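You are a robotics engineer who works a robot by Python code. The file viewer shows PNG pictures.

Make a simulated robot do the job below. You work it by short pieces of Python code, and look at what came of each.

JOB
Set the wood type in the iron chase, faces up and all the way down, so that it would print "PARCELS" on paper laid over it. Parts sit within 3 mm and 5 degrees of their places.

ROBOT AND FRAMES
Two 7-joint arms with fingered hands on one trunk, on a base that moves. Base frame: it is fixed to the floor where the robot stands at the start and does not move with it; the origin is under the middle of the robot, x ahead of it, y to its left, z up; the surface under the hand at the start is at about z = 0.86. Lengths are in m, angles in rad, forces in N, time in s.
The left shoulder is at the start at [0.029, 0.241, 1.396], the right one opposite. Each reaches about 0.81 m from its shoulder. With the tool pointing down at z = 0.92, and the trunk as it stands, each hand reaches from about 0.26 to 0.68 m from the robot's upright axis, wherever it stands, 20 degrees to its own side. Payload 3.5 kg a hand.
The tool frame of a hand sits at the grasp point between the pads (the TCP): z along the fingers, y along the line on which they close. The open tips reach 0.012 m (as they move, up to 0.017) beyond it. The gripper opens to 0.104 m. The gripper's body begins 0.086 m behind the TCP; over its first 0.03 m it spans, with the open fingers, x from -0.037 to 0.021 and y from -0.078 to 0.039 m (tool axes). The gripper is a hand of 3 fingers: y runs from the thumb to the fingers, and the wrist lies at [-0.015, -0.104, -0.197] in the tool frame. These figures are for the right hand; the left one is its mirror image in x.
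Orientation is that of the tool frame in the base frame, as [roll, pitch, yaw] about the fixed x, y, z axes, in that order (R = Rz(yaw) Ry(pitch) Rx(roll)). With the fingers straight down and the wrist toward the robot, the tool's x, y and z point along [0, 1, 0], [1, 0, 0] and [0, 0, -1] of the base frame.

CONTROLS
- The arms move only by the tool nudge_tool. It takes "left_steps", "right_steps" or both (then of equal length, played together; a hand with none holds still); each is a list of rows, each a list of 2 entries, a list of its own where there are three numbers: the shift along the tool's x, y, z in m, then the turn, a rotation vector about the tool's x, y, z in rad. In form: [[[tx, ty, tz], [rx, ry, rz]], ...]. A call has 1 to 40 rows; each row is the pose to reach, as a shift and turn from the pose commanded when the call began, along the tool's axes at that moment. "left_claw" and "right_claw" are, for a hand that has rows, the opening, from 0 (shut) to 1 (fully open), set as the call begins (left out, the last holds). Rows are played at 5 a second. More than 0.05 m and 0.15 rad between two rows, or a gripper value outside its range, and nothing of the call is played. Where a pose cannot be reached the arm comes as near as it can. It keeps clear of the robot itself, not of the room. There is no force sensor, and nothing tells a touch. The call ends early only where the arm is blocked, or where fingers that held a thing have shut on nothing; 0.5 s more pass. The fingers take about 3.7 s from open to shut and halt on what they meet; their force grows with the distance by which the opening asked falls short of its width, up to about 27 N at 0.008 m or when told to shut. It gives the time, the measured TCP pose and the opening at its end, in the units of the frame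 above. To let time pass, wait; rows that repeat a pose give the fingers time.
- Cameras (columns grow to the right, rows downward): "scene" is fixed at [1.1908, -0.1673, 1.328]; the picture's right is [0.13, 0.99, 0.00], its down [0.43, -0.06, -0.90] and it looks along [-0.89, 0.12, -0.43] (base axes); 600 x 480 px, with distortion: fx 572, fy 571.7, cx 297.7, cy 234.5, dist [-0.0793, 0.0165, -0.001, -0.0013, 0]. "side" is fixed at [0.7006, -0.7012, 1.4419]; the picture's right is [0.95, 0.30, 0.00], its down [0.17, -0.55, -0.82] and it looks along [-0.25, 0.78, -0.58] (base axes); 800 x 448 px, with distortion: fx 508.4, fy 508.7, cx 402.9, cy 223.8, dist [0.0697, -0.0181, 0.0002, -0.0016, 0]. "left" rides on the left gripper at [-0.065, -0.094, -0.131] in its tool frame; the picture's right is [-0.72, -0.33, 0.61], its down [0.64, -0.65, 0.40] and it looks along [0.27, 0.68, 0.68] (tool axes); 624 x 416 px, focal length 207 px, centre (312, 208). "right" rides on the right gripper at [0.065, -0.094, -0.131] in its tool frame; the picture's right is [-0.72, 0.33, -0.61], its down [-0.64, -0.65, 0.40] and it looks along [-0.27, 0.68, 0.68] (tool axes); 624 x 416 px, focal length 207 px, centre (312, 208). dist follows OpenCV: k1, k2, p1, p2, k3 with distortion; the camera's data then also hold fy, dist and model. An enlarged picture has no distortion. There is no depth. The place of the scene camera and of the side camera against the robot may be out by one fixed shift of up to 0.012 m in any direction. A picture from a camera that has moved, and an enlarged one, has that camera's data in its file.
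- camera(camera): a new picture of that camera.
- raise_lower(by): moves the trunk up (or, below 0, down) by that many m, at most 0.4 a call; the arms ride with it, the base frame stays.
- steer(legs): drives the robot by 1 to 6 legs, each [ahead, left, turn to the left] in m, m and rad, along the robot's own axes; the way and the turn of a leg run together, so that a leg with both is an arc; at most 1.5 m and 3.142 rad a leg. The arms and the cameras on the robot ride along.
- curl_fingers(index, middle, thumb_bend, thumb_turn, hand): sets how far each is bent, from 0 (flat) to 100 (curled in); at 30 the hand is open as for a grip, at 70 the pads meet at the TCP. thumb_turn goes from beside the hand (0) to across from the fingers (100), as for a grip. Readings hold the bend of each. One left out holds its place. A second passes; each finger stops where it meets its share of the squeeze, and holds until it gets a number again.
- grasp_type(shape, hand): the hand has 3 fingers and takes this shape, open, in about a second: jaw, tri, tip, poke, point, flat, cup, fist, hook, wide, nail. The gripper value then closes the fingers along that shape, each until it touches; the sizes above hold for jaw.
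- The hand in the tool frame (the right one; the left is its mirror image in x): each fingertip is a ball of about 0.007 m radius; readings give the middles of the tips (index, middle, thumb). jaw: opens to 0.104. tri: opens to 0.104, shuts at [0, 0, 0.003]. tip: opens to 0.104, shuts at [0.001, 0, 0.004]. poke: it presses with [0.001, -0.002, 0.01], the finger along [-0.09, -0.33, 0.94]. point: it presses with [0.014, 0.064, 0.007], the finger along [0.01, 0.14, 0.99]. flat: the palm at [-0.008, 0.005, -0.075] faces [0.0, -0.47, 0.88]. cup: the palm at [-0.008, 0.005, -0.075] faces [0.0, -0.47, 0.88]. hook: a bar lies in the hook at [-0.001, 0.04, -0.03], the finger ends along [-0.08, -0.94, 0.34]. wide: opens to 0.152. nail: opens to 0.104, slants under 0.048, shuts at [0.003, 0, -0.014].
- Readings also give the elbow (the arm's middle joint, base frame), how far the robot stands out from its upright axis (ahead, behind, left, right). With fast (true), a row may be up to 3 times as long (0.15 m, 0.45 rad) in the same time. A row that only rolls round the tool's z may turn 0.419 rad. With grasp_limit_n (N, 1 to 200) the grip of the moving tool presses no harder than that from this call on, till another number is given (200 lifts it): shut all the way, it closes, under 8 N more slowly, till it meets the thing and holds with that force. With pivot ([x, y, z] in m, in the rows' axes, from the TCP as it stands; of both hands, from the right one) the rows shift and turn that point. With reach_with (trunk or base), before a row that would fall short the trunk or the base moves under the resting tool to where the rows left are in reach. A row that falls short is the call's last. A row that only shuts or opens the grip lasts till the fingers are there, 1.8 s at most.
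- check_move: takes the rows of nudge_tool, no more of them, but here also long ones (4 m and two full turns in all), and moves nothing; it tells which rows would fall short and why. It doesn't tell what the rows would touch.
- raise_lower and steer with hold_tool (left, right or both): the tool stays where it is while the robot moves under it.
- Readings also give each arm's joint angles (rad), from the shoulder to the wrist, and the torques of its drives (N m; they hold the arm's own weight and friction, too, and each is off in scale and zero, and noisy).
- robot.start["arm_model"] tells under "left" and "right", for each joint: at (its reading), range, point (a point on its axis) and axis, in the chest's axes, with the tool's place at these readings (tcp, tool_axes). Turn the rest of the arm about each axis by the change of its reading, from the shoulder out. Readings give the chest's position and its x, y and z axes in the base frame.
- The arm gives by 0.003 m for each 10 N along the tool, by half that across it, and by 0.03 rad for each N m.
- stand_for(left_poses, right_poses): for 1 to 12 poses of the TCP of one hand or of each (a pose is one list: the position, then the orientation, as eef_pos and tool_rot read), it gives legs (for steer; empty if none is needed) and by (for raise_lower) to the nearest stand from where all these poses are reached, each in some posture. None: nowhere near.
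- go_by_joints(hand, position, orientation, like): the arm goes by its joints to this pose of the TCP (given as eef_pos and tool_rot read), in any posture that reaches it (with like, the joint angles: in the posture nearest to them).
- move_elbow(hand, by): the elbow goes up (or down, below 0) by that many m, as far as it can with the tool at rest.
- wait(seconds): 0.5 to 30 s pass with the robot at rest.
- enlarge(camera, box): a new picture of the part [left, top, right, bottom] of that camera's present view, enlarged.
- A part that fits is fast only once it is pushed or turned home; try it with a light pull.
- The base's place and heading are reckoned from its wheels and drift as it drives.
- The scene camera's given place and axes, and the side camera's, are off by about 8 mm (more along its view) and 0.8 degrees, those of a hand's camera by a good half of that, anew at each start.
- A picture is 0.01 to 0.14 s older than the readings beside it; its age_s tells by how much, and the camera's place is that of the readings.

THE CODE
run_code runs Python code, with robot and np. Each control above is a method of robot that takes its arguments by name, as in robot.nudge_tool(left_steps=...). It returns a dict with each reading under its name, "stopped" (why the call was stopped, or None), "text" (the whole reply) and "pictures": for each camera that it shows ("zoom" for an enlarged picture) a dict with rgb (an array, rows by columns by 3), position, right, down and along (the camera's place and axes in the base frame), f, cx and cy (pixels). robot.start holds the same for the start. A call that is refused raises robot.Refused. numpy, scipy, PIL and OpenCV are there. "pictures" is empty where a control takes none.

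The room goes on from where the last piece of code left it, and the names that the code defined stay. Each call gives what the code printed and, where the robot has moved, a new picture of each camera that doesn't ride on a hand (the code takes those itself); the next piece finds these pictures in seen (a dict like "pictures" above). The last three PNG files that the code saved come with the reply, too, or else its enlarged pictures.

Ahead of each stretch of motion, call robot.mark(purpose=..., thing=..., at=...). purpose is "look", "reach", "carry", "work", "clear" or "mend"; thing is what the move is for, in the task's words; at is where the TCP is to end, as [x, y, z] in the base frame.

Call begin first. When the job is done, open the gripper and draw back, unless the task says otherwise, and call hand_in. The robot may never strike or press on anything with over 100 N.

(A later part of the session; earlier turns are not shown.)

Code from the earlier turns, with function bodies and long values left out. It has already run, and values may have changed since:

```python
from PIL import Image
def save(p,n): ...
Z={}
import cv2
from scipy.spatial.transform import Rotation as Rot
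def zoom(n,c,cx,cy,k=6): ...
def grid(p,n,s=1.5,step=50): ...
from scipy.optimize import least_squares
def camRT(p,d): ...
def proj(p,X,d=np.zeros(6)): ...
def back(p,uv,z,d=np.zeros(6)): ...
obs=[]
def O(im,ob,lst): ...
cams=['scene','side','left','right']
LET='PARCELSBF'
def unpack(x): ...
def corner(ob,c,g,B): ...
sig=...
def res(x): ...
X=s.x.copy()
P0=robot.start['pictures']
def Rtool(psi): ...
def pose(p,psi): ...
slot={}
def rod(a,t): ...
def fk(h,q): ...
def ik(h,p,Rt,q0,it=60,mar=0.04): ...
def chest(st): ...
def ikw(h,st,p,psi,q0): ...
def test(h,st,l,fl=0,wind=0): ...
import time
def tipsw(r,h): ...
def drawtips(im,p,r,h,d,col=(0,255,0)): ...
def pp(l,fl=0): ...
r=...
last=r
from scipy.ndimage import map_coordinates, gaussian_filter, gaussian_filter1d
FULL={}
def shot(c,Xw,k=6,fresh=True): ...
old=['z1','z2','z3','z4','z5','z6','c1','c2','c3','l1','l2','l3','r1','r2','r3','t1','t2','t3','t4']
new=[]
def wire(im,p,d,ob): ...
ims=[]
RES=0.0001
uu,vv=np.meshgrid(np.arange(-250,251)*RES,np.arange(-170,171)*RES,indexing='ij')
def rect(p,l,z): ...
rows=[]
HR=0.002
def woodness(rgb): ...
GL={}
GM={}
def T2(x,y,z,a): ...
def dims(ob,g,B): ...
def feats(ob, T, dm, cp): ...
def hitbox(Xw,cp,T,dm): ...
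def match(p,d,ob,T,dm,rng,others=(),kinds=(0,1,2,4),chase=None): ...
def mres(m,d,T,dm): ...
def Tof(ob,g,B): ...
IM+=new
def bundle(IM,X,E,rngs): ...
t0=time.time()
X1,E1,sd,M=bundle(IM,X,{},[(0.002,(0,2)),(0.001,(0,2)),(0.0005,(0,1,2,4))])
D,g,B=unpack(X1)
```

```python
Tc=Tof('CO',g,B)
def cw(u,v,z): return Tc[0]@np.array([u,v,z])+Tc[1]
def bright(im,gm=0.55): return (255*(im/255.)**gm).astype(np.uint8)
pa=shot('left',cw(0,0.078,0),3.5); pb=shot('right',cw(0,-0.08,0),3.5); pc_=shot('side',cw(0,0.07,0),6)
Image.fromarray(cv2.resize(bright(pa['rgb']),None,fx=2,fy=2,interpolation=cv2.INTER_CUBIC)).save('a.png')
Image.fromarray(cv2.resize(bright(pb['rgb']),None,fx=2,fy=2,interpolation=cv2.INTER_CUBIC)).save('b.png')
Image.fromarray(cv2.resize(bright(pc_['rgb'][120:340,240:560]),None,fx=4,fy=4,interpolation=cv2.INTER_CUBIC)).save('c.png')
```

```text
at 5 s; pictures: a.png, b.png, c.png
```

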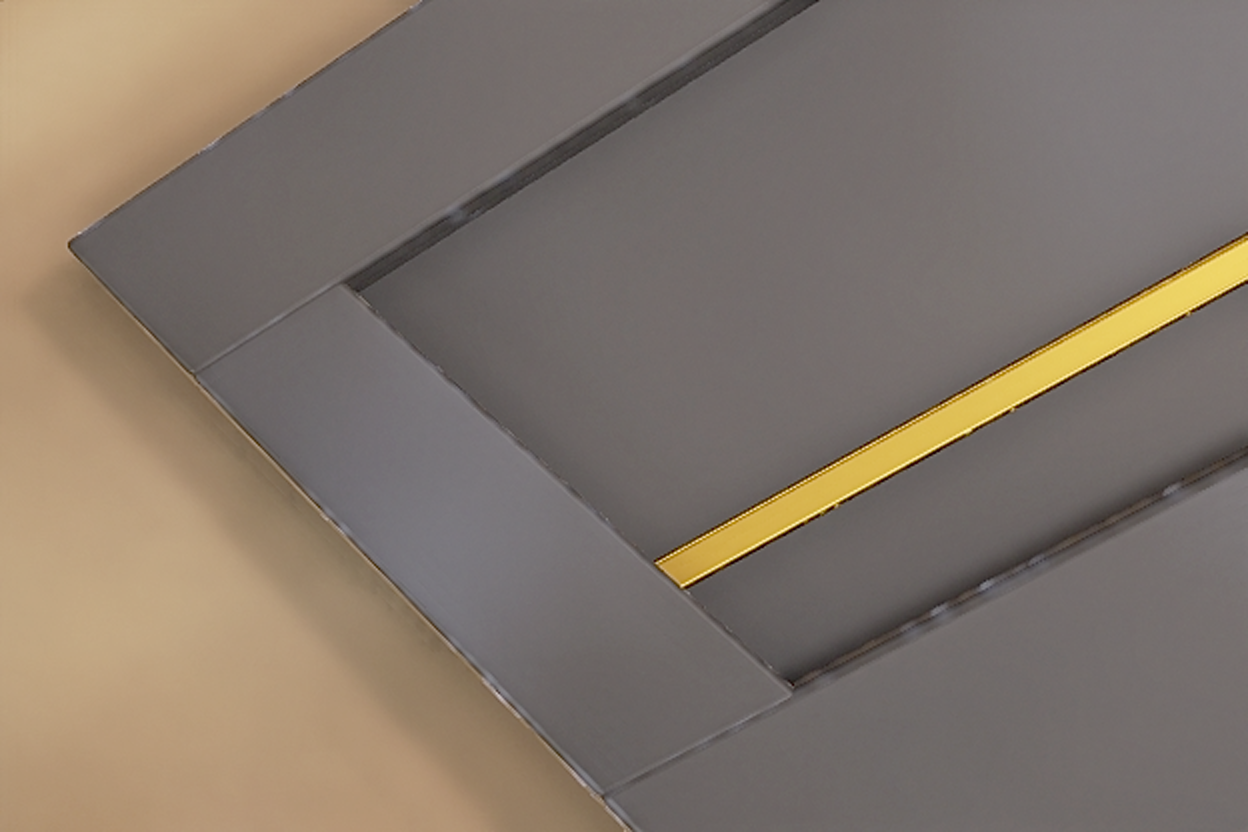

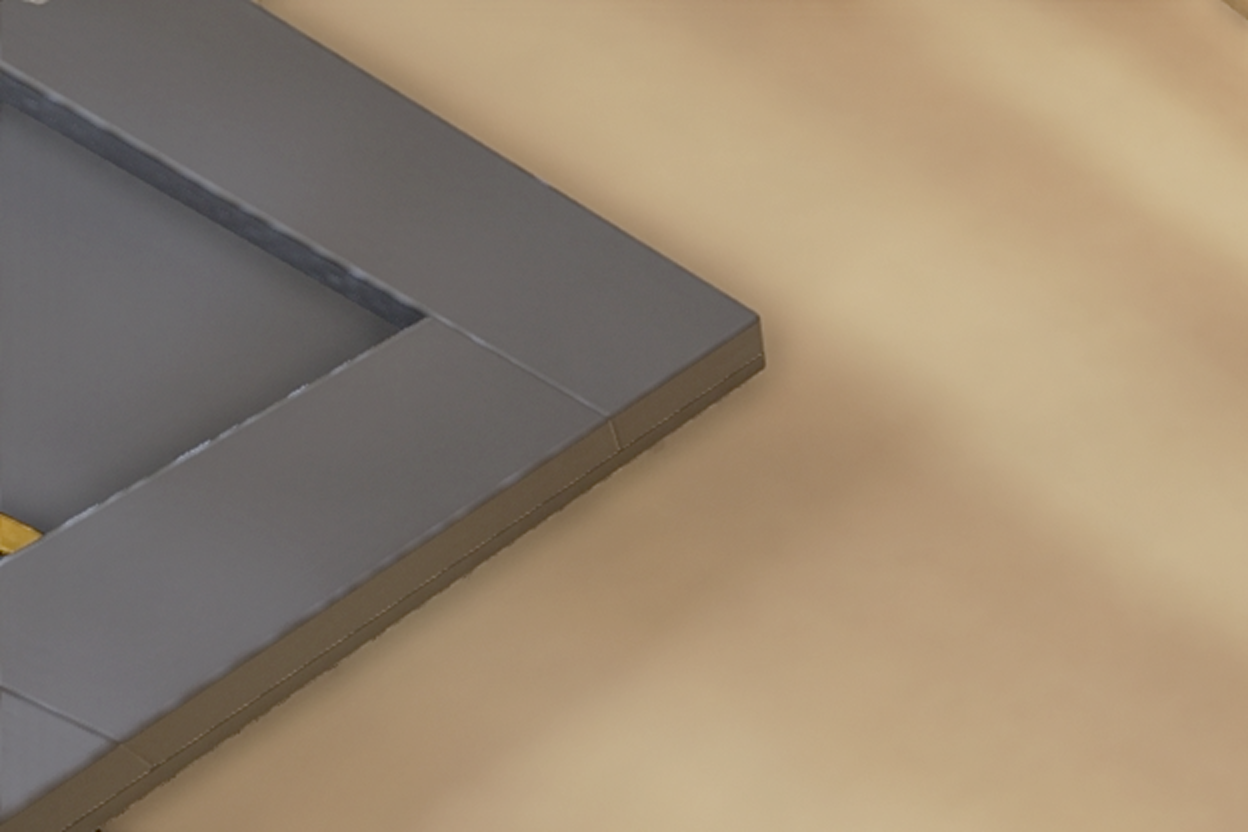

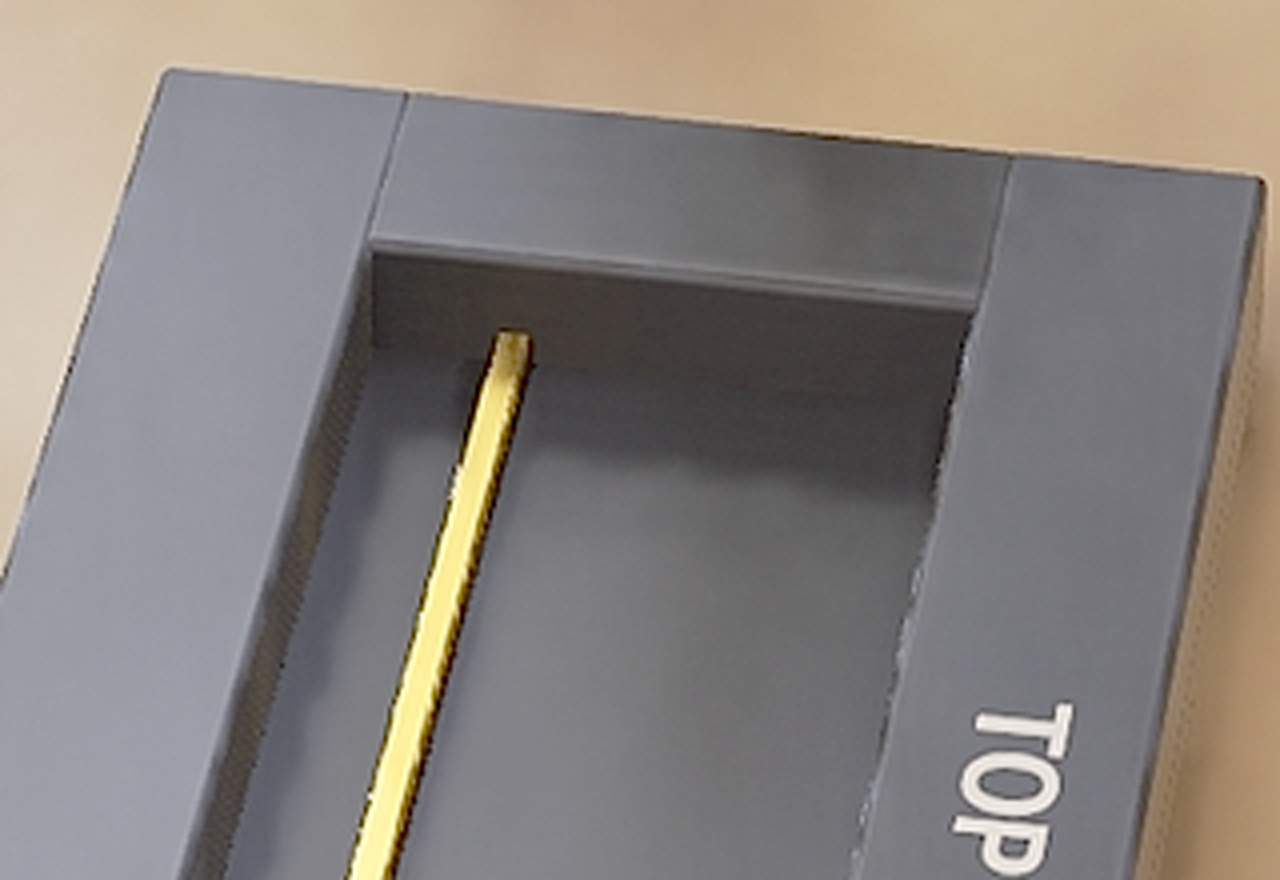

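```python
from scipy.interpolate import PchipInterpolator
def cur(h): return np.array(last[h+'_eef_pos']),Rot.from_euler('xyz',last[h+'_tool_rot'])
PSI={'left':0.097,'right':0.097}
def rows_from(h,poses):
    p0,R0=cur(h)
    return [[R0.inv().apply(np.array(p)-p0).tolist(),(R0.inv()*R).as_rotvec().tolist()] for p,R in poses]
def psi_of(h):
    y=cur(h)[1].as_matrix()[:,1]; a=np.arctan2(y[1],y[0]); return PSI[h]+(a-PSI[h]+np.pi)%(2*np.pi)-np.pi
def path(h,wps,n=None,v=0.036,w=0.125):
    # wps: [x,y,z,psi]; smooth curve, eased at both ends
    p0,R0=cur(h); a0=psi_of(h); W=np.array([[*p0,a0]]+[list(x) for x in wps],float)
    seg=np.maximum(np.linalg.norm(np.diff(W[:,:3],axis=0),axis=1)/v,abs(np.diff(W[:,3]))/w)+1e-6
    s=np.r_[0,np.cumsum(seg)]; f=PchipInterpolator(s,W,axis=0); tilt=(R0*Rtool(a0).inv()).as_rotvec()
    N=n or int(np.ceil(s[-1]+2))
    while True:
        k=np.arange(N); sp=np.minimum(1,np.minimum(k+1,N-k)/3.); ss=np.cumsum(sp)/sp.sum()
        Q=f(ss*s[-1]); dq=np.diff(np.vstack([W[0],Q]),axis=0)
        if n or (np.linalg.norm(dq[:,:3],axis=1).max()<0.047 and abs(dq[:,3]).max()<0.143): break
        N+=1
    return [(q[:3],Rot.from_rotvec(tilt*(1-t))*Rtool(q[3])) for q,t in zip(Q,ss)]
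def brief(r,hs):
    print('t',r['time'],'stopped',r['stopped'])
    for h in hs: print(h,r[h+'_eef_pos'],r[h+'_tool_rot'],'open',r[h+'_opening'],'tips',r[h+'_fingertips'],'q',r[h+'_joint angles'],'elb',r[h+'_elbow'])
def play(ps,claw={},**kw):
    global last
    a={h+'_steps':rows_from(h,p) for h,p in ps.items()}; a.update({h+'_claw':c for h,c in claw.items()})
    for h,p in ps.items():
        a_=psi_of(h)
        for _,R in p:
            y=R.as_matrix()[:,1]; a_+=(np.arctan2(y[1],y[0])-a_+np.pi)%(2*np.pi)-np.pi
        PSI[h+'_new']=a_
    last=robot.nudge_tool(**a,**kw)
    for h in ps: PSI[h]=PSI[h+'_new']
    brief(last,ps.keys()); return last
def chk(ps):
    r=robot.check_move(**{h+'_steps':rows_from(h,p) for h,p in ps.items()}); print(r['text'][:600]); return r
def WP(lst): return [(np.array(x[:3]),Rtool(x[3])) for x in lst]
ca=g['cyaw']; ZT=g['z0']+g['hb']; ZC=g['z0']+g['ho']
VS={}; s0=-0.1735/2+0.0008
for l in 'PARCELS': VS[l]=s0+B[l][3]/2; s0+=B[l][3]+0.0003; slot[l]=cw(0,VS[l],0)[:2]
def pk(l,z,fl=0): return [*B[l][:2],z,B[l][2]+fl]
def sl(l,z,fl=0): return [*slot[l],z,ca+fl]
chk({'left':WP([pk('P',0.925),pk('P',0.895),pk('P',0.94),sl('P',0.94),sl('P',0.90),sl('P',0.94),pk('A',0.94),pk('A',0.895),pk('A',0.94),sl('A',0.94),sl('A',0.90)])})
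chk({'right':WP([[0.48,-0.44,0.98,0.1],pk('R',0.94),pk('R',0.895),pk('R',0.94),sl('R',0.94),sl('R',0.90),sl('R',0.94),pk('C',0.94),pk('C',0.895),pk('C',0.94),sl('C',0.94),sl('C',0.90),sl('C',0.94),pk('E',0.94),pk('E',0.895),pk('E',0.94),sl('E',0.94),sl('E',0.90)])})
chk({'right':WP([sl('E',0.94),pk('L',0.94,np.pi),pk('L',0.895,np.pi),pk('L',0.94,np.pi),sl('L',0.94,np.pi),sl('L',0.90,np.pi),sl('L',0.94,np.pi),pk('S',0.94,np.pi),pk('S',0.895,np.pi),pk('S',0.94,np.pi),sl('S',0.94,np.pi),sl('S',0.90,np.pi)])})
chk({'left':WP([pk('E',0.94),pk('E',0.895),pk('E',0.94),sl('E',0.94),sl('E',0.90),sl('E',0.94),pk('S',0.94),pk('S',0.895),pk('S',0.94),sl('S',0.94),sl('S',0.90)])})
```

```text
every row is in reach
left fingertips at the last pose, as now bent (base frame): [[0.57, -0.137, 0.896], [0.569, -0.12, 0.895], [0.453, -0.146, 0.897]]
every row is in reach
right fingertips at the last pose, as now bent (base frame): [[0.557, -0.044, 0.895], [0.56, -0.06, 0.894], [0.442, -0.065, 0.896]]
right hand would fall short: row 2, 3, 4, 5, 6, 7, 8, 11, 12 (row 2: joint 4 at its end (1 is at the shoulder); short by 0.156 m and 0.244 rad; another posture of the arm reaches the last pose; with reach_with the robot looks for a place from which the rows are in reach)
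right fingertips at the last pose, as now bent (base frame): [[0.438, -0.029, 0.895], [0.435, -0.012, 0.894], [0.553, -0.007, 0.896]]
every row is in reach
left fingertips at the last pose, as now bent (base frame): [[0.554, -0.015, 0.896], [0.552, 0.002, 0.895], [0.437, -0.025, 0.897]]
at 5 s; pictures: scene, side
```

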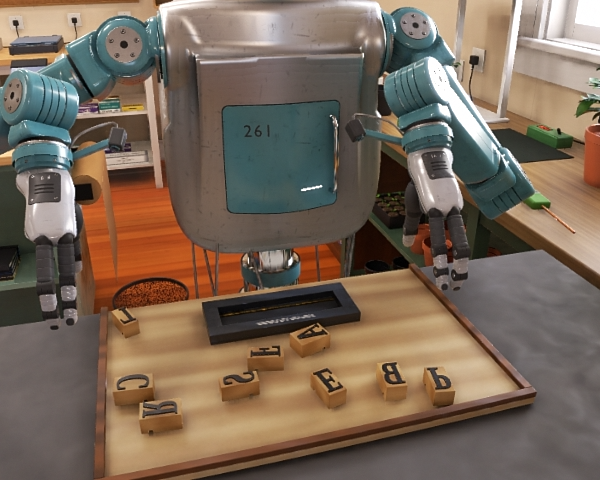

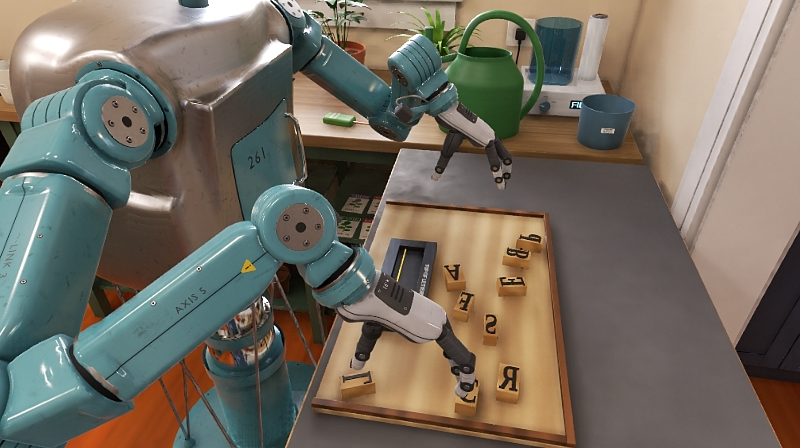

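```python
XO={'left':0.0022,'right':-0.0022}
def grasp_xy(h,l,fl=0,du=0):
    a=B[l][2]+fl; Rm=Rtool(a).as_matrix(); return B[l][:2]-Rm[:2,0]*XO[h]+Rm[:2,1]*du
gp=grasp_xy('left','P')
pl=path('left',[[gp[0]-0.02,gp[1]+0.003,0.95,B['P'][2]+0.02],[*gp,0.922,B['P'][2]]],n=8)
pr=path('right',[[0.51,-0.46,0.975,0.2]],n=8)
r=chk({'left':pl,'right':pr})
if r['text'].startswith('every row'):
    robot.mark(purpose='reach',thing='wood type P',at=[float(gp[0]),float(gp[1]),0.896])
    play({'left':pl,'right':pr},{'left':0.57})
    a=shot('left',[*B['P'][:2],0.90],2.5); b=shot('side',[*B['P'][:2],0.905],6); c=shot('scene',[*B['P'][:2],0.905],6)
    for p,n in [(a,'a'),(b,'b'),(c,'c')]:
        im=p['rgb'].copy(); wire(im,p,D[p['cam']],'P'); drawtips(im,p,last,'left',D[p['cam']]); Image.fromarray(im).save(n+'.png')
```

```text
every row is in reach
left fingertips at the last pose, as now bent (base frame): [[0.752, 0.064, 0.917], [0.754, 0.08, 0.916], [0.636, 0.077, 0.919]]
right fingertips at the last pose, as now bent (base frame): [[0.565, -0.441, 0.97], [0.569, -0.458, 0.969], [0.451, -0.47, 0.972]]
t 6.5 stopped None
left [0.6961, 0.0718, 0.9216] [-3.136, -0.003, 1.512] open 0.059 tips [[-0.006, 0.0352, 0.004], [0.0107, 0.0367, 0.0041], [0.0002, -0.0374, 0.0033]] q [0.948, 0.262, -0.763, 1.613, 0.382, -1.504, 0.616] elb [0.3918, 0.2568, 1.0174]
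right [0.5096, -0.459, 0.9745] [-3.14, -0.001, 1.768] open 0.1036 tips [[0.0058, 0.0579, 0.0033], [-0.0104, 0.0593, 0.0043], [-0.0008, -0.0593, 0.0012]] q [-0.429, 0.922, 0.819, 2.349, 1.155, -1.408, 0.161] elb [0.1688, -0.5649, 1.0538]
at 7 s; pictures: scene, side, a.png, b.png, c.png
```

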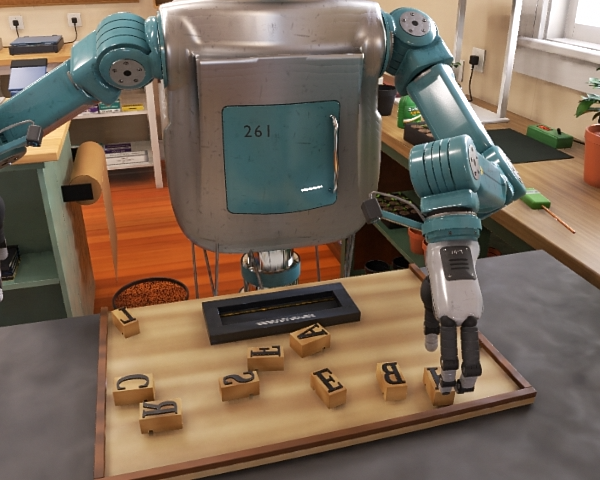

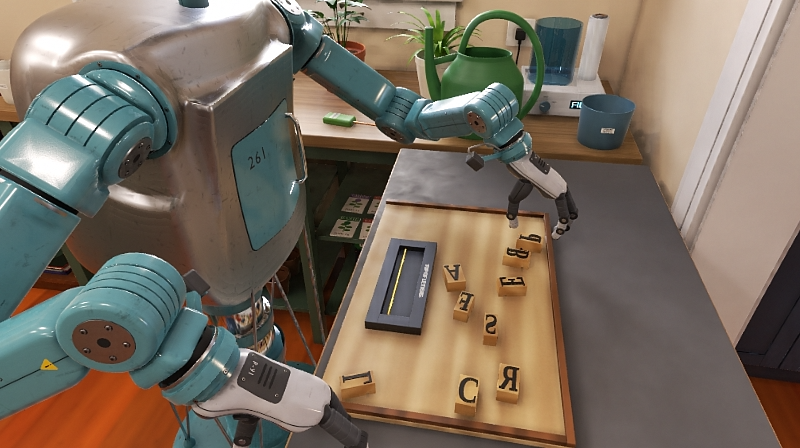

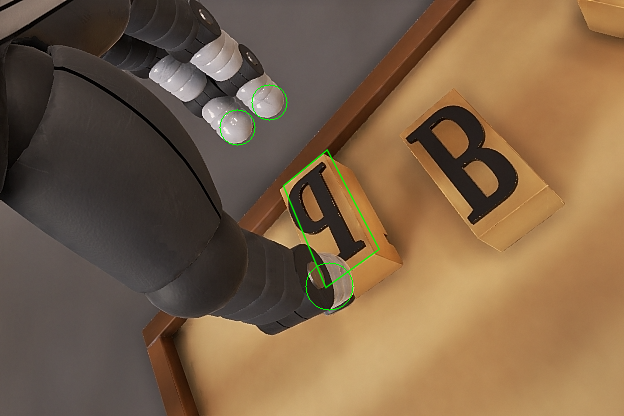

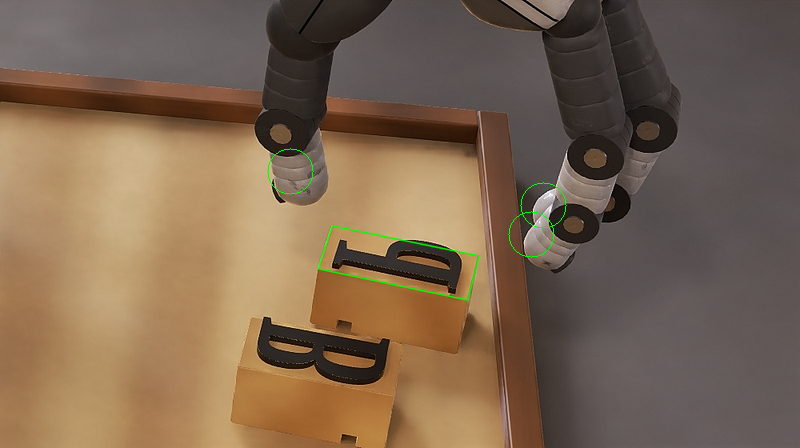

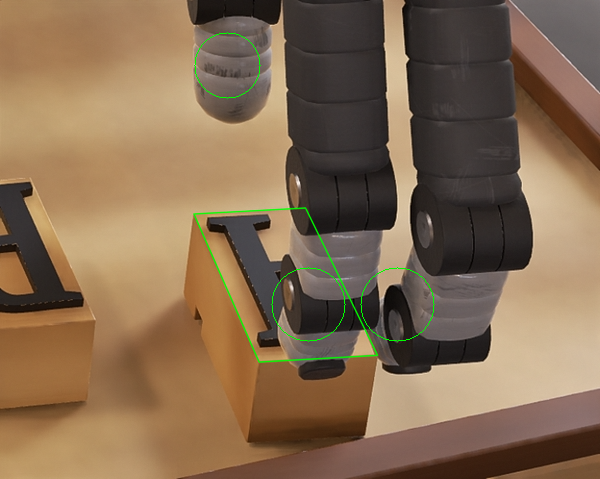

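```python
OBJ={o:Tof(o,g,B) for o in list(LET)+['CO']}; DM={o:dims(o,g,B) for o in list(LET)+['CO','CI']}
def fitcam(ps,d0,obs_,rngs=((0.005,(0,2)),(0.003,(0,2)),(0.0015,(0,2)),(0.0007,(0,1,2)),(0.0005,(0,1,2))),pre=True):
    d=d0.copy(); pri=np.array([.003]*3+[.008]*3)
    if pre:  # coarse search over a picture shift by dark/light contrast
        best=None
        S=[]
        for p in ps:
            if 'w' not in p: p['w']=gaussian_filter(woodness(p['rgb']),0.8); p['y']=gaussian_filter(p['rgb'].astype(np.float32).mean(2),0.8)
            cp=camRT(p,d)[1]; Xs=[];Os=[]
            for o in obs_:
                F=feats(o,OBJ[o],DM[o],cp); F=F[np.isin(F[:,12],(0,2))]
                if len(F): Xs.append((F[:,:3]*DM[o]+F[:,3:6])@OBJ[o][0].T+OBJ[o][1]); Os.append(F[:,9:12]@OBJ[o][0].T*0.0007)
            S.append((p,np.vstack(Xs),np.vstack(Os)))
        R,_=camRT(ps[0],np.zeros(6))
        for dx in np.arange(-.007,.0071,.001):
          for dy in np.arange(-.007,.0071,.001):
            for dz in (-.004,0,.004):
                dd=d0.copy(); dd[:3]+=R.T@[dx,dy,dz]; sc=0
                for p,Xs,Os in S:
                    a_,b_=proj(p,Xs+Os,dd),proj(p,Xs-Os,dd); H,W=p['w'].shape; ok=(a_[:,0]>5)&(a_[:,0]<W-5)&(a_[:,1]>5)&(a_[:,1]<H-5)
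                    sc+=(map_coordinates(p['w'],a_[ok].T[::-1],order=1,mode='nearest')-map_coordinates(p['w'],b_[ok].T[::-1],order=1,mode='nearest')).sum()
                if best is None or sc>best[0]: best=(sc,dd)
        d=best[1]; rngs=rngs[2:]
    for rng,kinds in rngs:
        M=[m for p in ps for o in obs_ for m in [match(p,d,o,OBJ[o],DM[o],rng,[(OBJ[k],DM[k]) for k in LET if k!=o],kinds,(OBJ['CO'],DM['CI']) if o!='CO' else None)] if m]
        f=lambda x: np.r_[np.concatenate([mres(m,x,OBJ[m['ob']],DM[m['ob']])/max(1,0.00025/m['mpp']) for m in M]),(x-d0)/pri]
        s=least_squares(f,d,loss='cauchy',f_scale=0.8,x_scale=0.01); d=s.x
    return d,np.median(abs(s.fun)),{o:sum(len(m['F']) for m in M if m['ob']==o) for o in obs_}
def tool_from_cam(h,p,d):
    Rn,tn=camRT(p,D[h]); Rt,tt=camRT(p,d); Q=Rt@Rn.T; p0,R0=cur(h)
    return Q@(p0-tn)+tt,Rot.from_matrix(Q)*R0
def localize(h,skip=()):
    FULL[h]=robot.camera(camera=h)['pictures'][h]; ob=[o for o in OBJ if o not in skip]
    cs=[(470,105),(470,310),(340,210)] if h=='left' else [(155,105),(155,310),(285,210)]
    ps=[dict(zoom('tmp',h,u,v,2 if i<2 else 3)) for i,(u,v) in enumerate(cs)]
    d,e,n=fitcam(ps,D[h],ob); pt,Rt=tool_from_cam(h,ps[0],d); p0,R0=cur(h)
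    print(h,'med',round(e,2),n,'true-read mm',(pt-p0)*1000,'rot',(Rt*R0.inv()).as_rotvec())
    return d,pt,Rt,ps
dl,pt,Rt,psl=localize('left'); dr,_,_,psr=localize('right')
def tri(lst):
    A=np.zeros((3,3)); bb=np.zeros(3); L=[]
    for p,uv,d in lst:
        R,t=camRT(p,d); v=R@np.array([(uv[0]-p['cx'])/p['f'],(uv[1]-p['cy'])/p['f'],1]); v/=np.linalg.norm(v); M_=np.eye(3)-np.outer(v,v); A+=M_; bb+=M_@t; L.append((M_,t))
    x=np.linalg.solve(A,bb); return x,[round(np.linalg.norm(M_@(x-t))*1000,2) for M_,t in L]
print(tipsw(last,'left'))
print('thumb',tri([(b,(303,180),D['side']),(c,(232.5,86),D['scene'])]))
print('index',tri([(b,(545,246),D['side']),(c,(312,330),D['scene']),(a,(269,104),dl)]))
e=shot('right',[*B['P'][:2],0.915],6); a2=shot('left',tipsw(last,'left')[0],6)
Image.fromarray(cv2.resize(b['rgb'][60:330,230:700],None,fx=3,fy=3,interpolation=cv2.INTER_CUBIC)).save('a.png')
Image.fromarray(np.hstack([cv2.resize(e['rgb'][104:312,156:468],None,fx=2,fy=2,interpolation=cv2.INTER_CUBIC),a2['rgb']])).save('b.png')
```

```text
left med 0.24 {'P': 363, 'A': 0, 'R': 0, 'C': 0, 'E': 250, 'L': 0, 'S': 10, 'B': 489, 'F': 0, 'CO': 0} true-read mm [ 0.9134 -1.8266 -0.3308] rot [-0.0009  0.0035 -0.0001]
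right med 0.25 {'P': 0, 'A': 0, 'R': 198, 'C': 198, 'E': 0, 'L': 167, 'S': 181, 'B': 0, 'F': 137, 'CO': 23} true-read mm [-1.0074 -1.0537 -1.4394] rot [-0.0004  0.0008 -0.0005]
[[0.7309 0.0638 0.9174]
 [0.7333 0.0803 0.9173]
 [0.6588 0.0742 0.9185]]
thumb (array([0.6629, 0.0739, 0.9163]), [np.float64(0.02), np.float64(0.02)])
index (array([0.7347, 0.0635, 0.9142]), [np.float64(0.62), np.float64(0.3), np.float64(0.53)])
at 7 s; pictures: a.png, b.png
```

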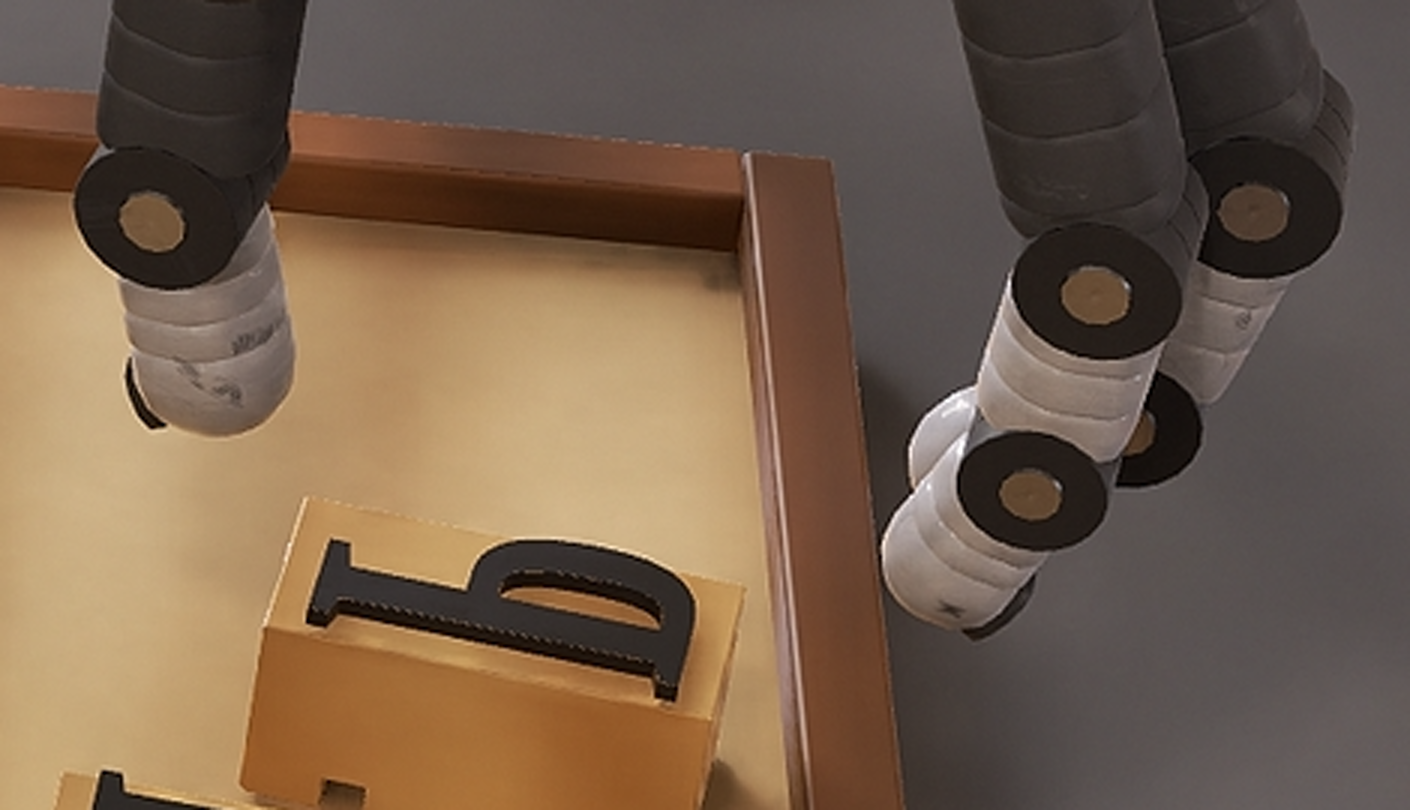

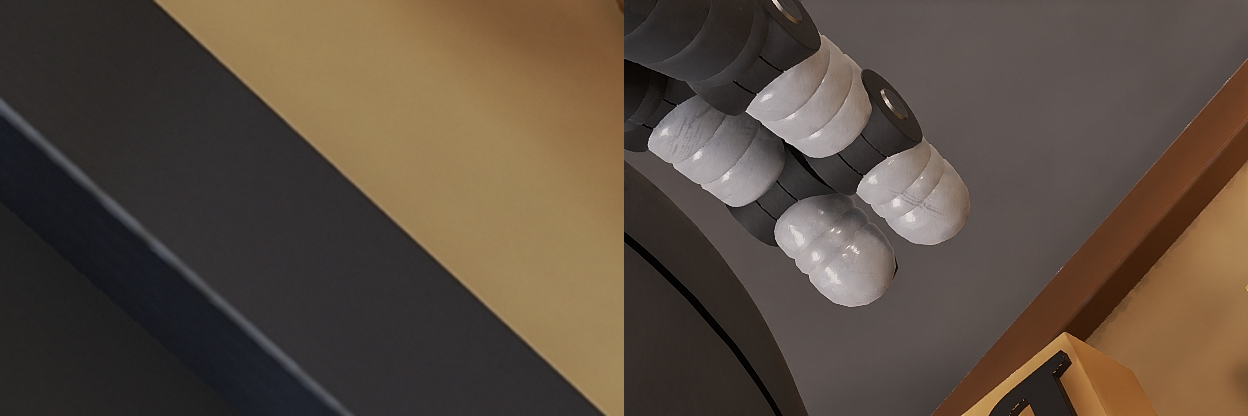

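```python
ti=tri([(b,(546,248),D['side']),(c,(312,330),D['scene']),(a2,(303,202),dl)]); tm=tri([(b,(555.3,211),D['side']),(a2,(228,262),dl)]); tt_=tri([(b,(302.7,179.3),D['side']),(c,(232.5,86),D['scene'])])
print(ti,tm,tt_, tri([(b,(546,248),D['side']),(a2,(303,202),dl)]))
print((np.array([ti[0],tm[0],tt_[0]])-tipsw(last,'left'))*1000)
print('nail tip',tri([(b,(230+975/3,60+636/3),D['side']),(c,(318,377),D['scene'])]))
print('rim corner top',tri([(Z['t1'],(574,110),D['side']),(Z['t2'],(526,268),D['scene'])]), 'z0',g['z0'],'ZT',ZT)
print(back(b,(500,300),g['z0']+0.008,D['side']))
```

```text
(array([0.7356, 0.0629, 0.915 ]), [np.float64(0.63), np.float64(0.31), np.float64(0.43)]) (array([0.7369, 0.0796, 0.9164]), [np.float64(0.08), np.float64(0.08)]) (array([0.6628, 0.074 , 0.9163]), [np.float64(0.13), np.float64(0.13)]) (array([0.7359, 0.0631, 0.9146]), [np.float64(0.47), np.float64(0.47)])
[[ 4.7726 -0.8291 -2.4035]
 [ 3.5617 -0.7832 -0.9498]
 [ 4.0407 -0.1884 -2.1731]]
nail tip (array([0.7393, 0.0634, 0.9065]), [np.float64(0.61), np.float64(0.61)])
rim corner top (array([0.7209, 0.1894, 0.8778]), [np.float64(0.21), np.float64(0.21)]) z0 0.8702807214581907 ZT 0.8910817809092232
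[0.7265 0.0827 0.8783]
at 7 s; pictures: none, as the robot has not moved
```

```python
OFF={'left':np.array([0.0041,-0.0006,-0.002]),'right':np.array([0.003,0.0,-0.002])}
delta=OFF['left']-(pt-cur('left')[0]); Rn,_=camRT(psl[0],np.zeros(6)); D['left']=D['left'].copy(); D['left'][:3]-=Rn.T@delta
DELTA=delta; print(delta)
HOLD=lambda h,n=1:[cur(h)]*n
aP=B['P'][2]
play({'left':WP([[0.6925,0.0733,0.912,aP],[0.6908,0.074,0.901,aP],[0.6908,0.074,0.8955,aP],[0.6908,0.074,0.8937,aP]])})
dl,pt,Rt,psl=localize('left')
def views(h,Xw,k=3,draw=None,name='a.png'):
    ps=[shot(h,Xw,k),shot('side',Xw,6),shot('scene',Xw,6)]; ims=[]
    for p in ps:
        im=p['rgb'].copy()
        if draw: draw(im,p)
        H,W=im.shape[:2]; ims.append(im[(H-416)//2:(H-416)//2+416,(W-480)//2:(W-480)//2+480])
    Image.fromarray(np.hstack(ims)).save(name); return ps
ps=views('left',[*B['P'][:2],0.89])
```

```text
[ 0.0032  0.0012 -0.0017]
t 7.6 stopped None
left [0.6888, 0.0747, 0.8924] [-3.141, 0.004, 1.51] open 0.059 tips [[-0.006, 0.0352, 0.004], [0.0107, 0.0367, 0.0041], [0.0002, -0.0374, 0.0033]] q [0.883, 0.284, -0.773, 1.62, 0.354, -1.44, 0.623] elb [0.375, 0.2593, 1.0022]
left med 0.25 {'P': 250, 'A': 0, 'R': 0, 'C': 0, 'E': 243, 'L': 0, 'S': 0, 'B': 447, 'F': 0, 'CO': 0} true-read mm [ 4.2252  1.9796 -2.4724] rot [ 0.      0.0048 -0.0027]
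at 8 s; pictures: scene, side, a.png
```

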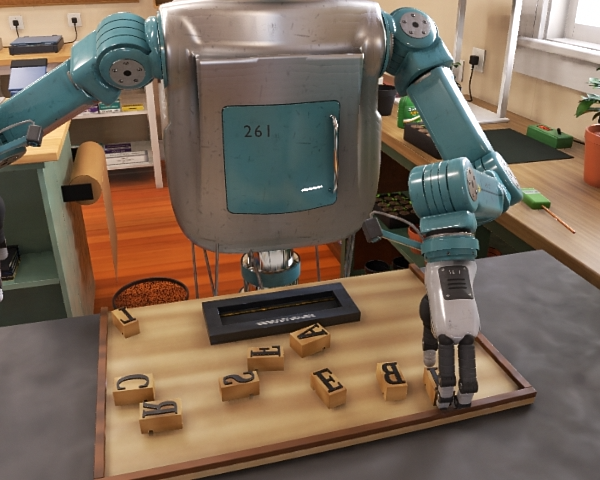

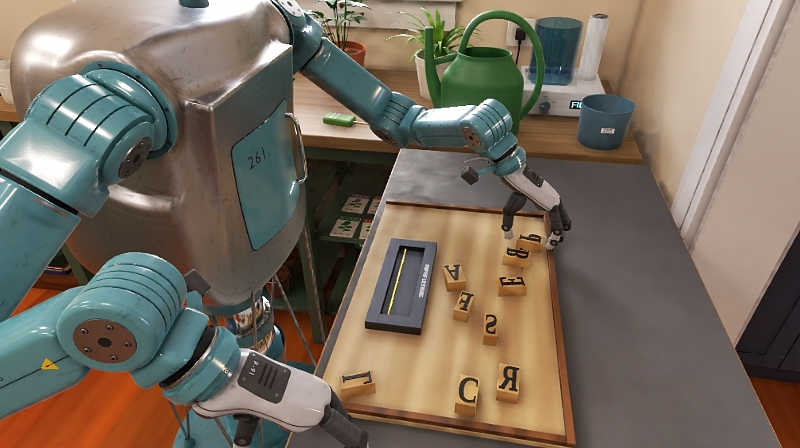

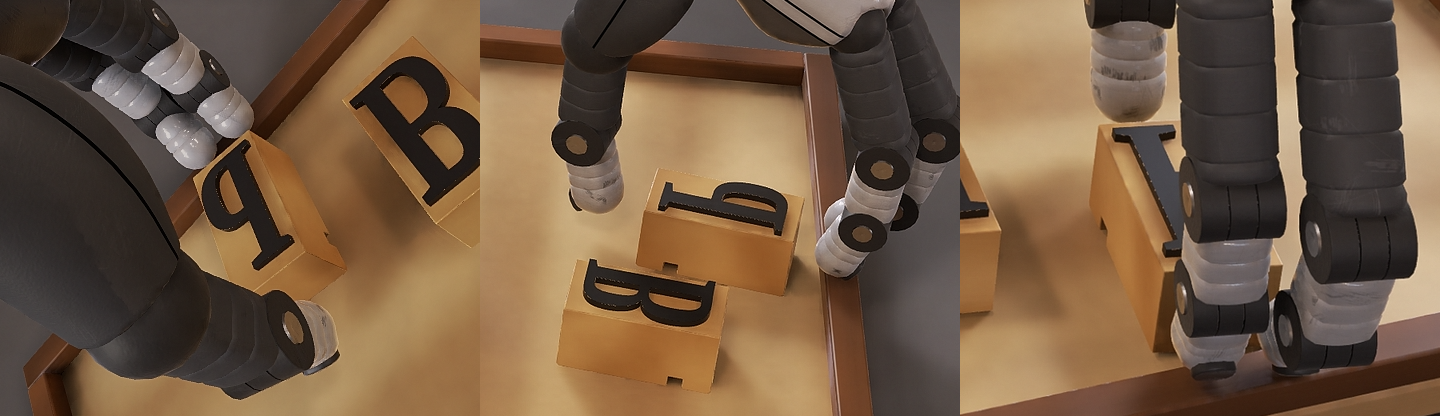

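```python
r=robot.camera(camera='left'); print(r['text'])
p=r['pictures']['left']; print(p['position'],psl[0]['position'],a['position'])
Rl=Rot.from_euler('xyz',last['left_tool_rot']); print(Rl.inv().apply(p['position']-np.array(last['left_eef_pos'])))
R_=Rot.from_euler('xyz',robot.start['left_tool_rot']); print(R_.inv().apply(P0['left']['position']-np.array(robot.start['left_eef_pos'])))
print('thumb',tri([(ps[1],(598-480+160,187+16),D['side']),(ps[2],(1128-960+60,85+31),D['scene'])]))
print('index',tri([(ps[1],(838-480+160,255+16),D['side']),(ps[0],(231+72,116),dl)]))
print(tipsw(last,'left'),pt)
```

```text
taken
[0.5924 0.0158 1.0245] [0.5924 0.0158 1.0245] [0.5993 0.0143 1.0526]
[-0.0652 -0.0927 -0.1318]
[-0.0636 -0.0931 -0.1313]
thumb (array([0.6564, 0.0773, 0.888 ]), [np.float64(0.07), np.float64(0.07)])
index (array([0.7303, 0.0666, 0.8865]), [np.float64(0.44), np.float64(0.44)])
[[0.7236 0.0666 0.8884]
 [0.7261 0.0831 0.8882]
 [0.6515 0.0772 0.8891]] [0.693  0.0767 0.8899]
at 8 s; pictures: none, as the robot has not moved
```

```python
# fixed tool->camera transform
def eefR(r,h): return Rot.from_euler('xyz',r[h+'_tool_rot'])
TC={}
Rcam,tcam=camRT(psl[0],dl)
Rs=[Rtool(aP).inv()*Rot.from_matrix(Rcam),Rtool(0).inv()*Rot.from_matrix(camRT(Z['l1'],unpack(X1)[0]['left']+E1[('left',0)])[0]),Rtool(0.097).inv()*Rot.from_matrix(camRT(new[0],unpack(X1)[0]['left']+E1[('left',1)])[0])]
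Rtc=Rot.concatenate(Rs).mean(); print([(x*Rtc.inv()).as_rotvec() for x in Rs])
Rtrue=Rot.from_matrix(Rcam)*Rtc.inv(); ptrue=np.array([0.7002,0.0712,0.9196])+np.array([-0.006,0.0034,-0.0282])
TC['left']=(Rtc,Rtrue.inv().apply(tcam-ptrue)); print(TC['left'][1],ptrue)
Rs=[Rtool(0.2).inv()*Rot.from_matrix(camRT(psr[0],dr)[0]),Rtool(0).inv()*Rot.from_matrix(camRT(Z['r1'],D['right']+E1[('right',0)])[0]),Rtool(0.097).inv()*Rot.from_matrix(camRT(new[3],D['right']+E1[('right',1)])[0])]
Rtc=Rot.concatenate(Rs).mean(); print([(x*Rtc.inv()).as_rotvec() for x in Rs])
TC['right']=(Rtc,Rtool(0.097).inv().apply(camRT(new[3],D['right']+E1[('right',1)])[1]-np.array([0.5888,-0.348,0.9888])-np.array([0.003,0,-0.002]))); print(TC['right'][1])
def tool_from_cam(h,p,d):
    Rc_,t=camRT(p,d); R=Rot.from_matrix(Rc_)*TC[h][0].inv(); return t-R.apply(TC[h][1]),R
EST={'left':tool_from_cam('left',psl[0],dl),'right':tool_from_cam('right',psr[0],dr)}
def cur(h): return EST[h]
def d_from_tool(h,p):
    pt,R=EST[h]; R0,t0_=camRT(p,np.zeros(6)); return np.r_[R0.T@(pt+R.apply(TC[h][1])-t0_),(Rot.from_matrix(R0).inv()*R*TC[h][0]).as_rotvec()]
_play=play
def play(ps,claw={},**kw):
    r=_play(ps,claw,**kw)
    for h,p in ps.items():
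        EST[h]=(np.array(p[-1][0]),p[-1][1]) if not r['stopped'] else (np.array(r[h+'_eef_pos'])+OFF[h],eefR(r,h))
    return r
DC={}
def localize(h,skip=(),upd=True):
    FULL[h]=robot.camera(camera=h)['pictures'][h]; ob=[o for o in OBJ if o not in skip]
    cs=[(470,105),(470,310),(340,210)] if h=='left' else [(155,105),(155,310),(285,210)]
    ps=[dict(zoom('tmp',h,u,v,2 if i<2 else 3)) for i,(u,v) in enumerate(cs)]
    d,e,n=fitcam(ps,d_from_tool(h,ps[0]),ob); pt,Rt=tool_from_cam(h,ps[0],d); p0,R0=EST[h]
    print(h,'med',round(e,2),{k:v for k,v in n.items() if v},'true',pt,'true-aim mm',((pt-p0)*1000).round(2),'rot',(Rt*R0.inv()).as_rotvec(),'true-read',((pt-last[h+'_eef_pos'])*1000).round(1))
    if upd: EST[h]=(pt,Rt)
    DC[h]=d; return ps
play({'left':HOLD('left',2)},{'left':0.0},grasp_limit_n=9)
psl=localize('left',skip=('P',))
ps=views('left',[*B['P'][:2],0.89])
```

```text
[array([ 0.0016, -0.0022,  0.0005]), array([ 0.0004,  0.0008, -0.0005]), array([-0.002 ,  0.0014, -0.    ])]
[-0.0654 -0.1001 -0.1274] [0.6942 0.0746 0.8914]
[array([0.0021, 0.0015, 0.0008]), array([ 0.001 , -0.0006, -0.0013]), array([-0.0032, -0.0009,  0.0005])]
[ 0.0682 -0.0917 -0.1332]
t 9.2 stopped None
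left [0.6888, 0.0748, 0.8926] [3.14, 0.004, 1.51] open 0.0402 tips [[-0.0063, 0.0258, 0.0048], [0.0106, 0.0266, 0.0045], [0.0, -0.0287, 0.003]] q [0.883, 0.284, -0.773, 1.62, 0.354, -1.44, 0.625] elb [0.375, 0.2593, 1.0022]
left med 0.23 {'E': 239, 'S': 6, 'B': 447} true [0.6944 0.0746 0.8911] true-aim mm [ 0.21  0.02 -0.28] rot [-0.0034 -0.0014 -0.0015] true-read [ 5.6 -0.2 -1.5]
at 9 s; pictures: scene, side, a.png
```

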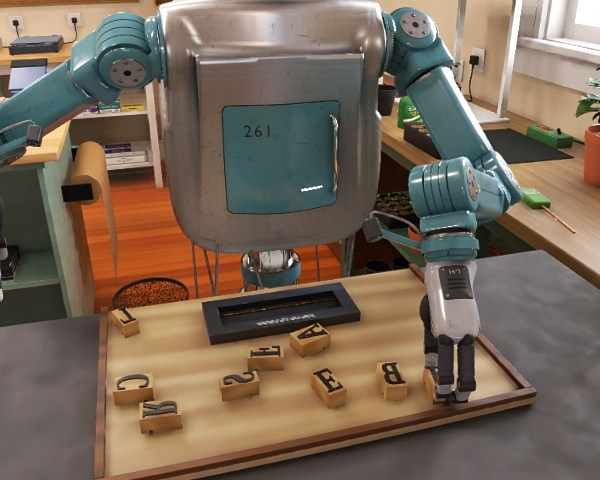

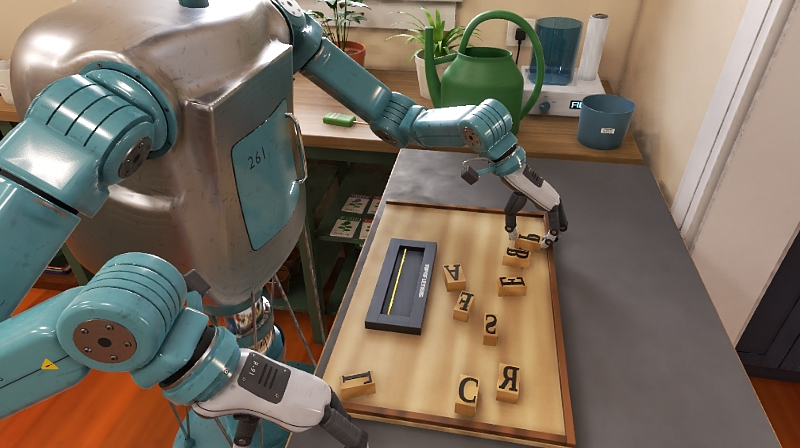

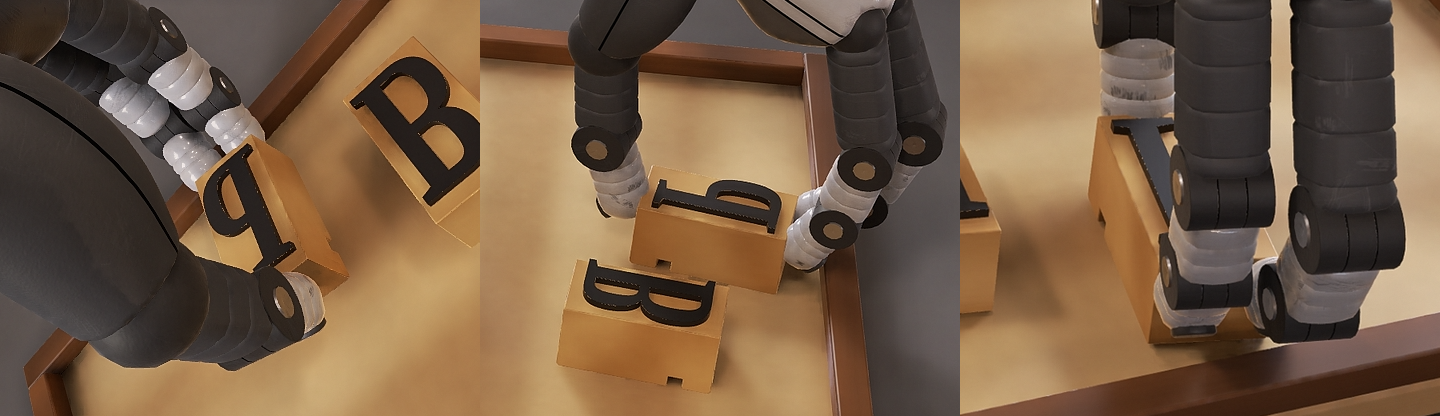

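```python
def dget(p): return DC[p['cam']] if p['cam'] in('left','right') else D[p['cam']]
def Tadd(T,x): return (Rot.from_rotvec(x[3:]).as_matrix()@T[0],T[1]+x[:3])
def prep(p):
    if 'w' not in p: p['w']=gaussian_filter(woodness(p['rgb']),0.8); p['y']=gaussian_filter(p['rgb'].astype(np.float32).mean(2),0.8)
def fitblock(l,ps,T0,span=0.004,rots=(-0.1,-0.05,0,0.05,0.1)):
    S=[]
    for p in ps:
        prep(p); R,cp=camRT(p,dget(p)); F=feats(l,T0,DM[l],cp); F=F[F[:,12]==0]; S.append((p,R,cp,F[:,3:6]+F[:,9:12]*0.0007,F[:,3:6]-F[:,9:12]*0.0007))
    gr=np.arange(-span,span+1e-6,0.001); sh=np.array([(x,y,z) for x in gr for y in gr for z in gr]); best=(-1e18,None)
    for a_ in rots:
        Rb=rod([0,0,1],a_)@T0[0]; sc=np.zeros(len(sh))
        for p,R,cp,A_,B_ in S:
            for Q,sg in((A_,1),(B_,-1)):
                q=((Q@Rb.T+T0[1]-cp)[None]+sh[:,None])@R; uv=p['f']*q[...,:2]/q[...,2:]+[p['cx'],p['cy']]
                sc+=sg*map_coordinates(p['w'],[uv[...,1]-.5,uv[...,0]-.5],order=1,mode='nearest').sum(1)
        if sc.max()>best[0]: best=(sc.max(),(Rb,T0[1]+sh[sc.argmax()]))
    T=best[1]
    for rng,kinds in ((0.0012,(0,)),(0.0007,(0,)),(0.0006,(0,1)),(0.0004,(0,1))):
        M=[m for p in ps for m in [match(p,dget(p),l,T,DM[l],rng,[(OBJ[k],DM[k]) for k in LET if k!=l],kinds,(OBJ['CO'],DM['CI']))] if m]
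        f=lambda x: np.r_[np.concatenate([mres(m,dget(m['p']),Tadd(T,x),DM[l])/max(1,0.00025/m['mpp']) for m in M]),x/[.003,.003,.003,.1,.1,.1]]
        s=least_squares(f,np.zeros(6),loss='cauchy',f_scale=0.6,x_scale=0.01); T=Tadd(T,s.x)
    OBJ[l]=T; Tc=OBJ['CO']
    bot=Tc[0].T@(T[1]-T[0][:,2]*g['hb']-Tc[1]); top=Tc[0].T@(T[1]-Tc[1])
    print(l,'med',round(np.median(abs(s.fun)),2),{m['p']['cam']:len(m['F']) for m in M},'pos',T[1],'in chase: top',(top*1000).round(2),'bottom',(bot*1000).round(2),'rpy deg',Rot.from_matrix(Tc[0].T@T[0]).as_euler('xyz',degrees=True).round(2))
    return T
def wire3(im,p,l,col=(0,255,0)):
    T=OBJ['CO' if l=='CI' else l]; dm=DM[l]; C=[(1,1),(1,-1),(-1,-1),(-1,1)]
    E=[((*C[i],0),(*C[(i+1)%4],0)) for i in range(4)]+([((*c_,0),(*c_,-1)) for c_ in C] if l in LET else [])
    for a_,b_ in E:
        uv=proj(p,(np.array([a_,b_])*dm)@T[0].T+T[1],dget(p))-0.5
        if abs(uv).max()<5000: cv2.line(im,tuple(np.round(uv[0]*16).astype(int)),tuple(np.round(uv[1]*16).astype(int)),col,1,cv2.LINE_AA,4)
def show(ps,ls=(),name='a.png'):
    ims=[]
    for p in ps:
        im=p['rgb'].copy()
        for l in ls: wire3(im,p,l)
        H,W=im.shape[:2]; ims.append(im[(H-416)//2:(H-416)//2+416,(W-480)//2:(W-480)//2+480])
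    Image.fromarray(np.hstack(ims)).save(name)
INH={}
def inhand(h,l):
    p,R=EST[h]; INH[h]=(R.inv()*Rot.from_matrix(OBJ[l][0]),R.inv().apply(OBJ[l][1]-p)); print('in hand mm',(INH[h][1]*1000).round(2),(Rtool(0)*INH[h][0]).as_euler('xyz',degrees=True).round(2))
def held_pose(h):
    p,R=EST[h]; return ((R*INH[h][0]).as_matrix(),p+R.apply(INH[h][1]))
def tool_for(h,u,v,zb):
    # tool pose that puts the held block upright, bottom middle at (u,v,zb) in the chase's frame
    Tc=OBJ['CO']; R=Rot.from_matrix(Tc[0])*INH[h][0].inv(); return (Tc[0]@np.array([u,v,zb+g['hb']])+Tc[1]-R.apply(INH[h][1]),R)
T0P=OBJ['P']; print(T0P[1])
fitblock('P',ps,T0P); inhand('left','P'); show(ps,['P'])
```

```text
[0.6947 0.0756 0.8911]
P med 0.26 {'left': 179, 'side': 197, 'scene': 88} pos [0.6927 0.0757 0.8914] in chase: top [207.59 141.25   5.83] bottom [207.59 141.23 -14.97] rpy deg [ -0.06  -0.03 -11.81]
in hand mm [ 0.97 -1.78 -0.27] [ 0.26 -0.02 -0.7 ]
at 9 s; pictures: a.png
```

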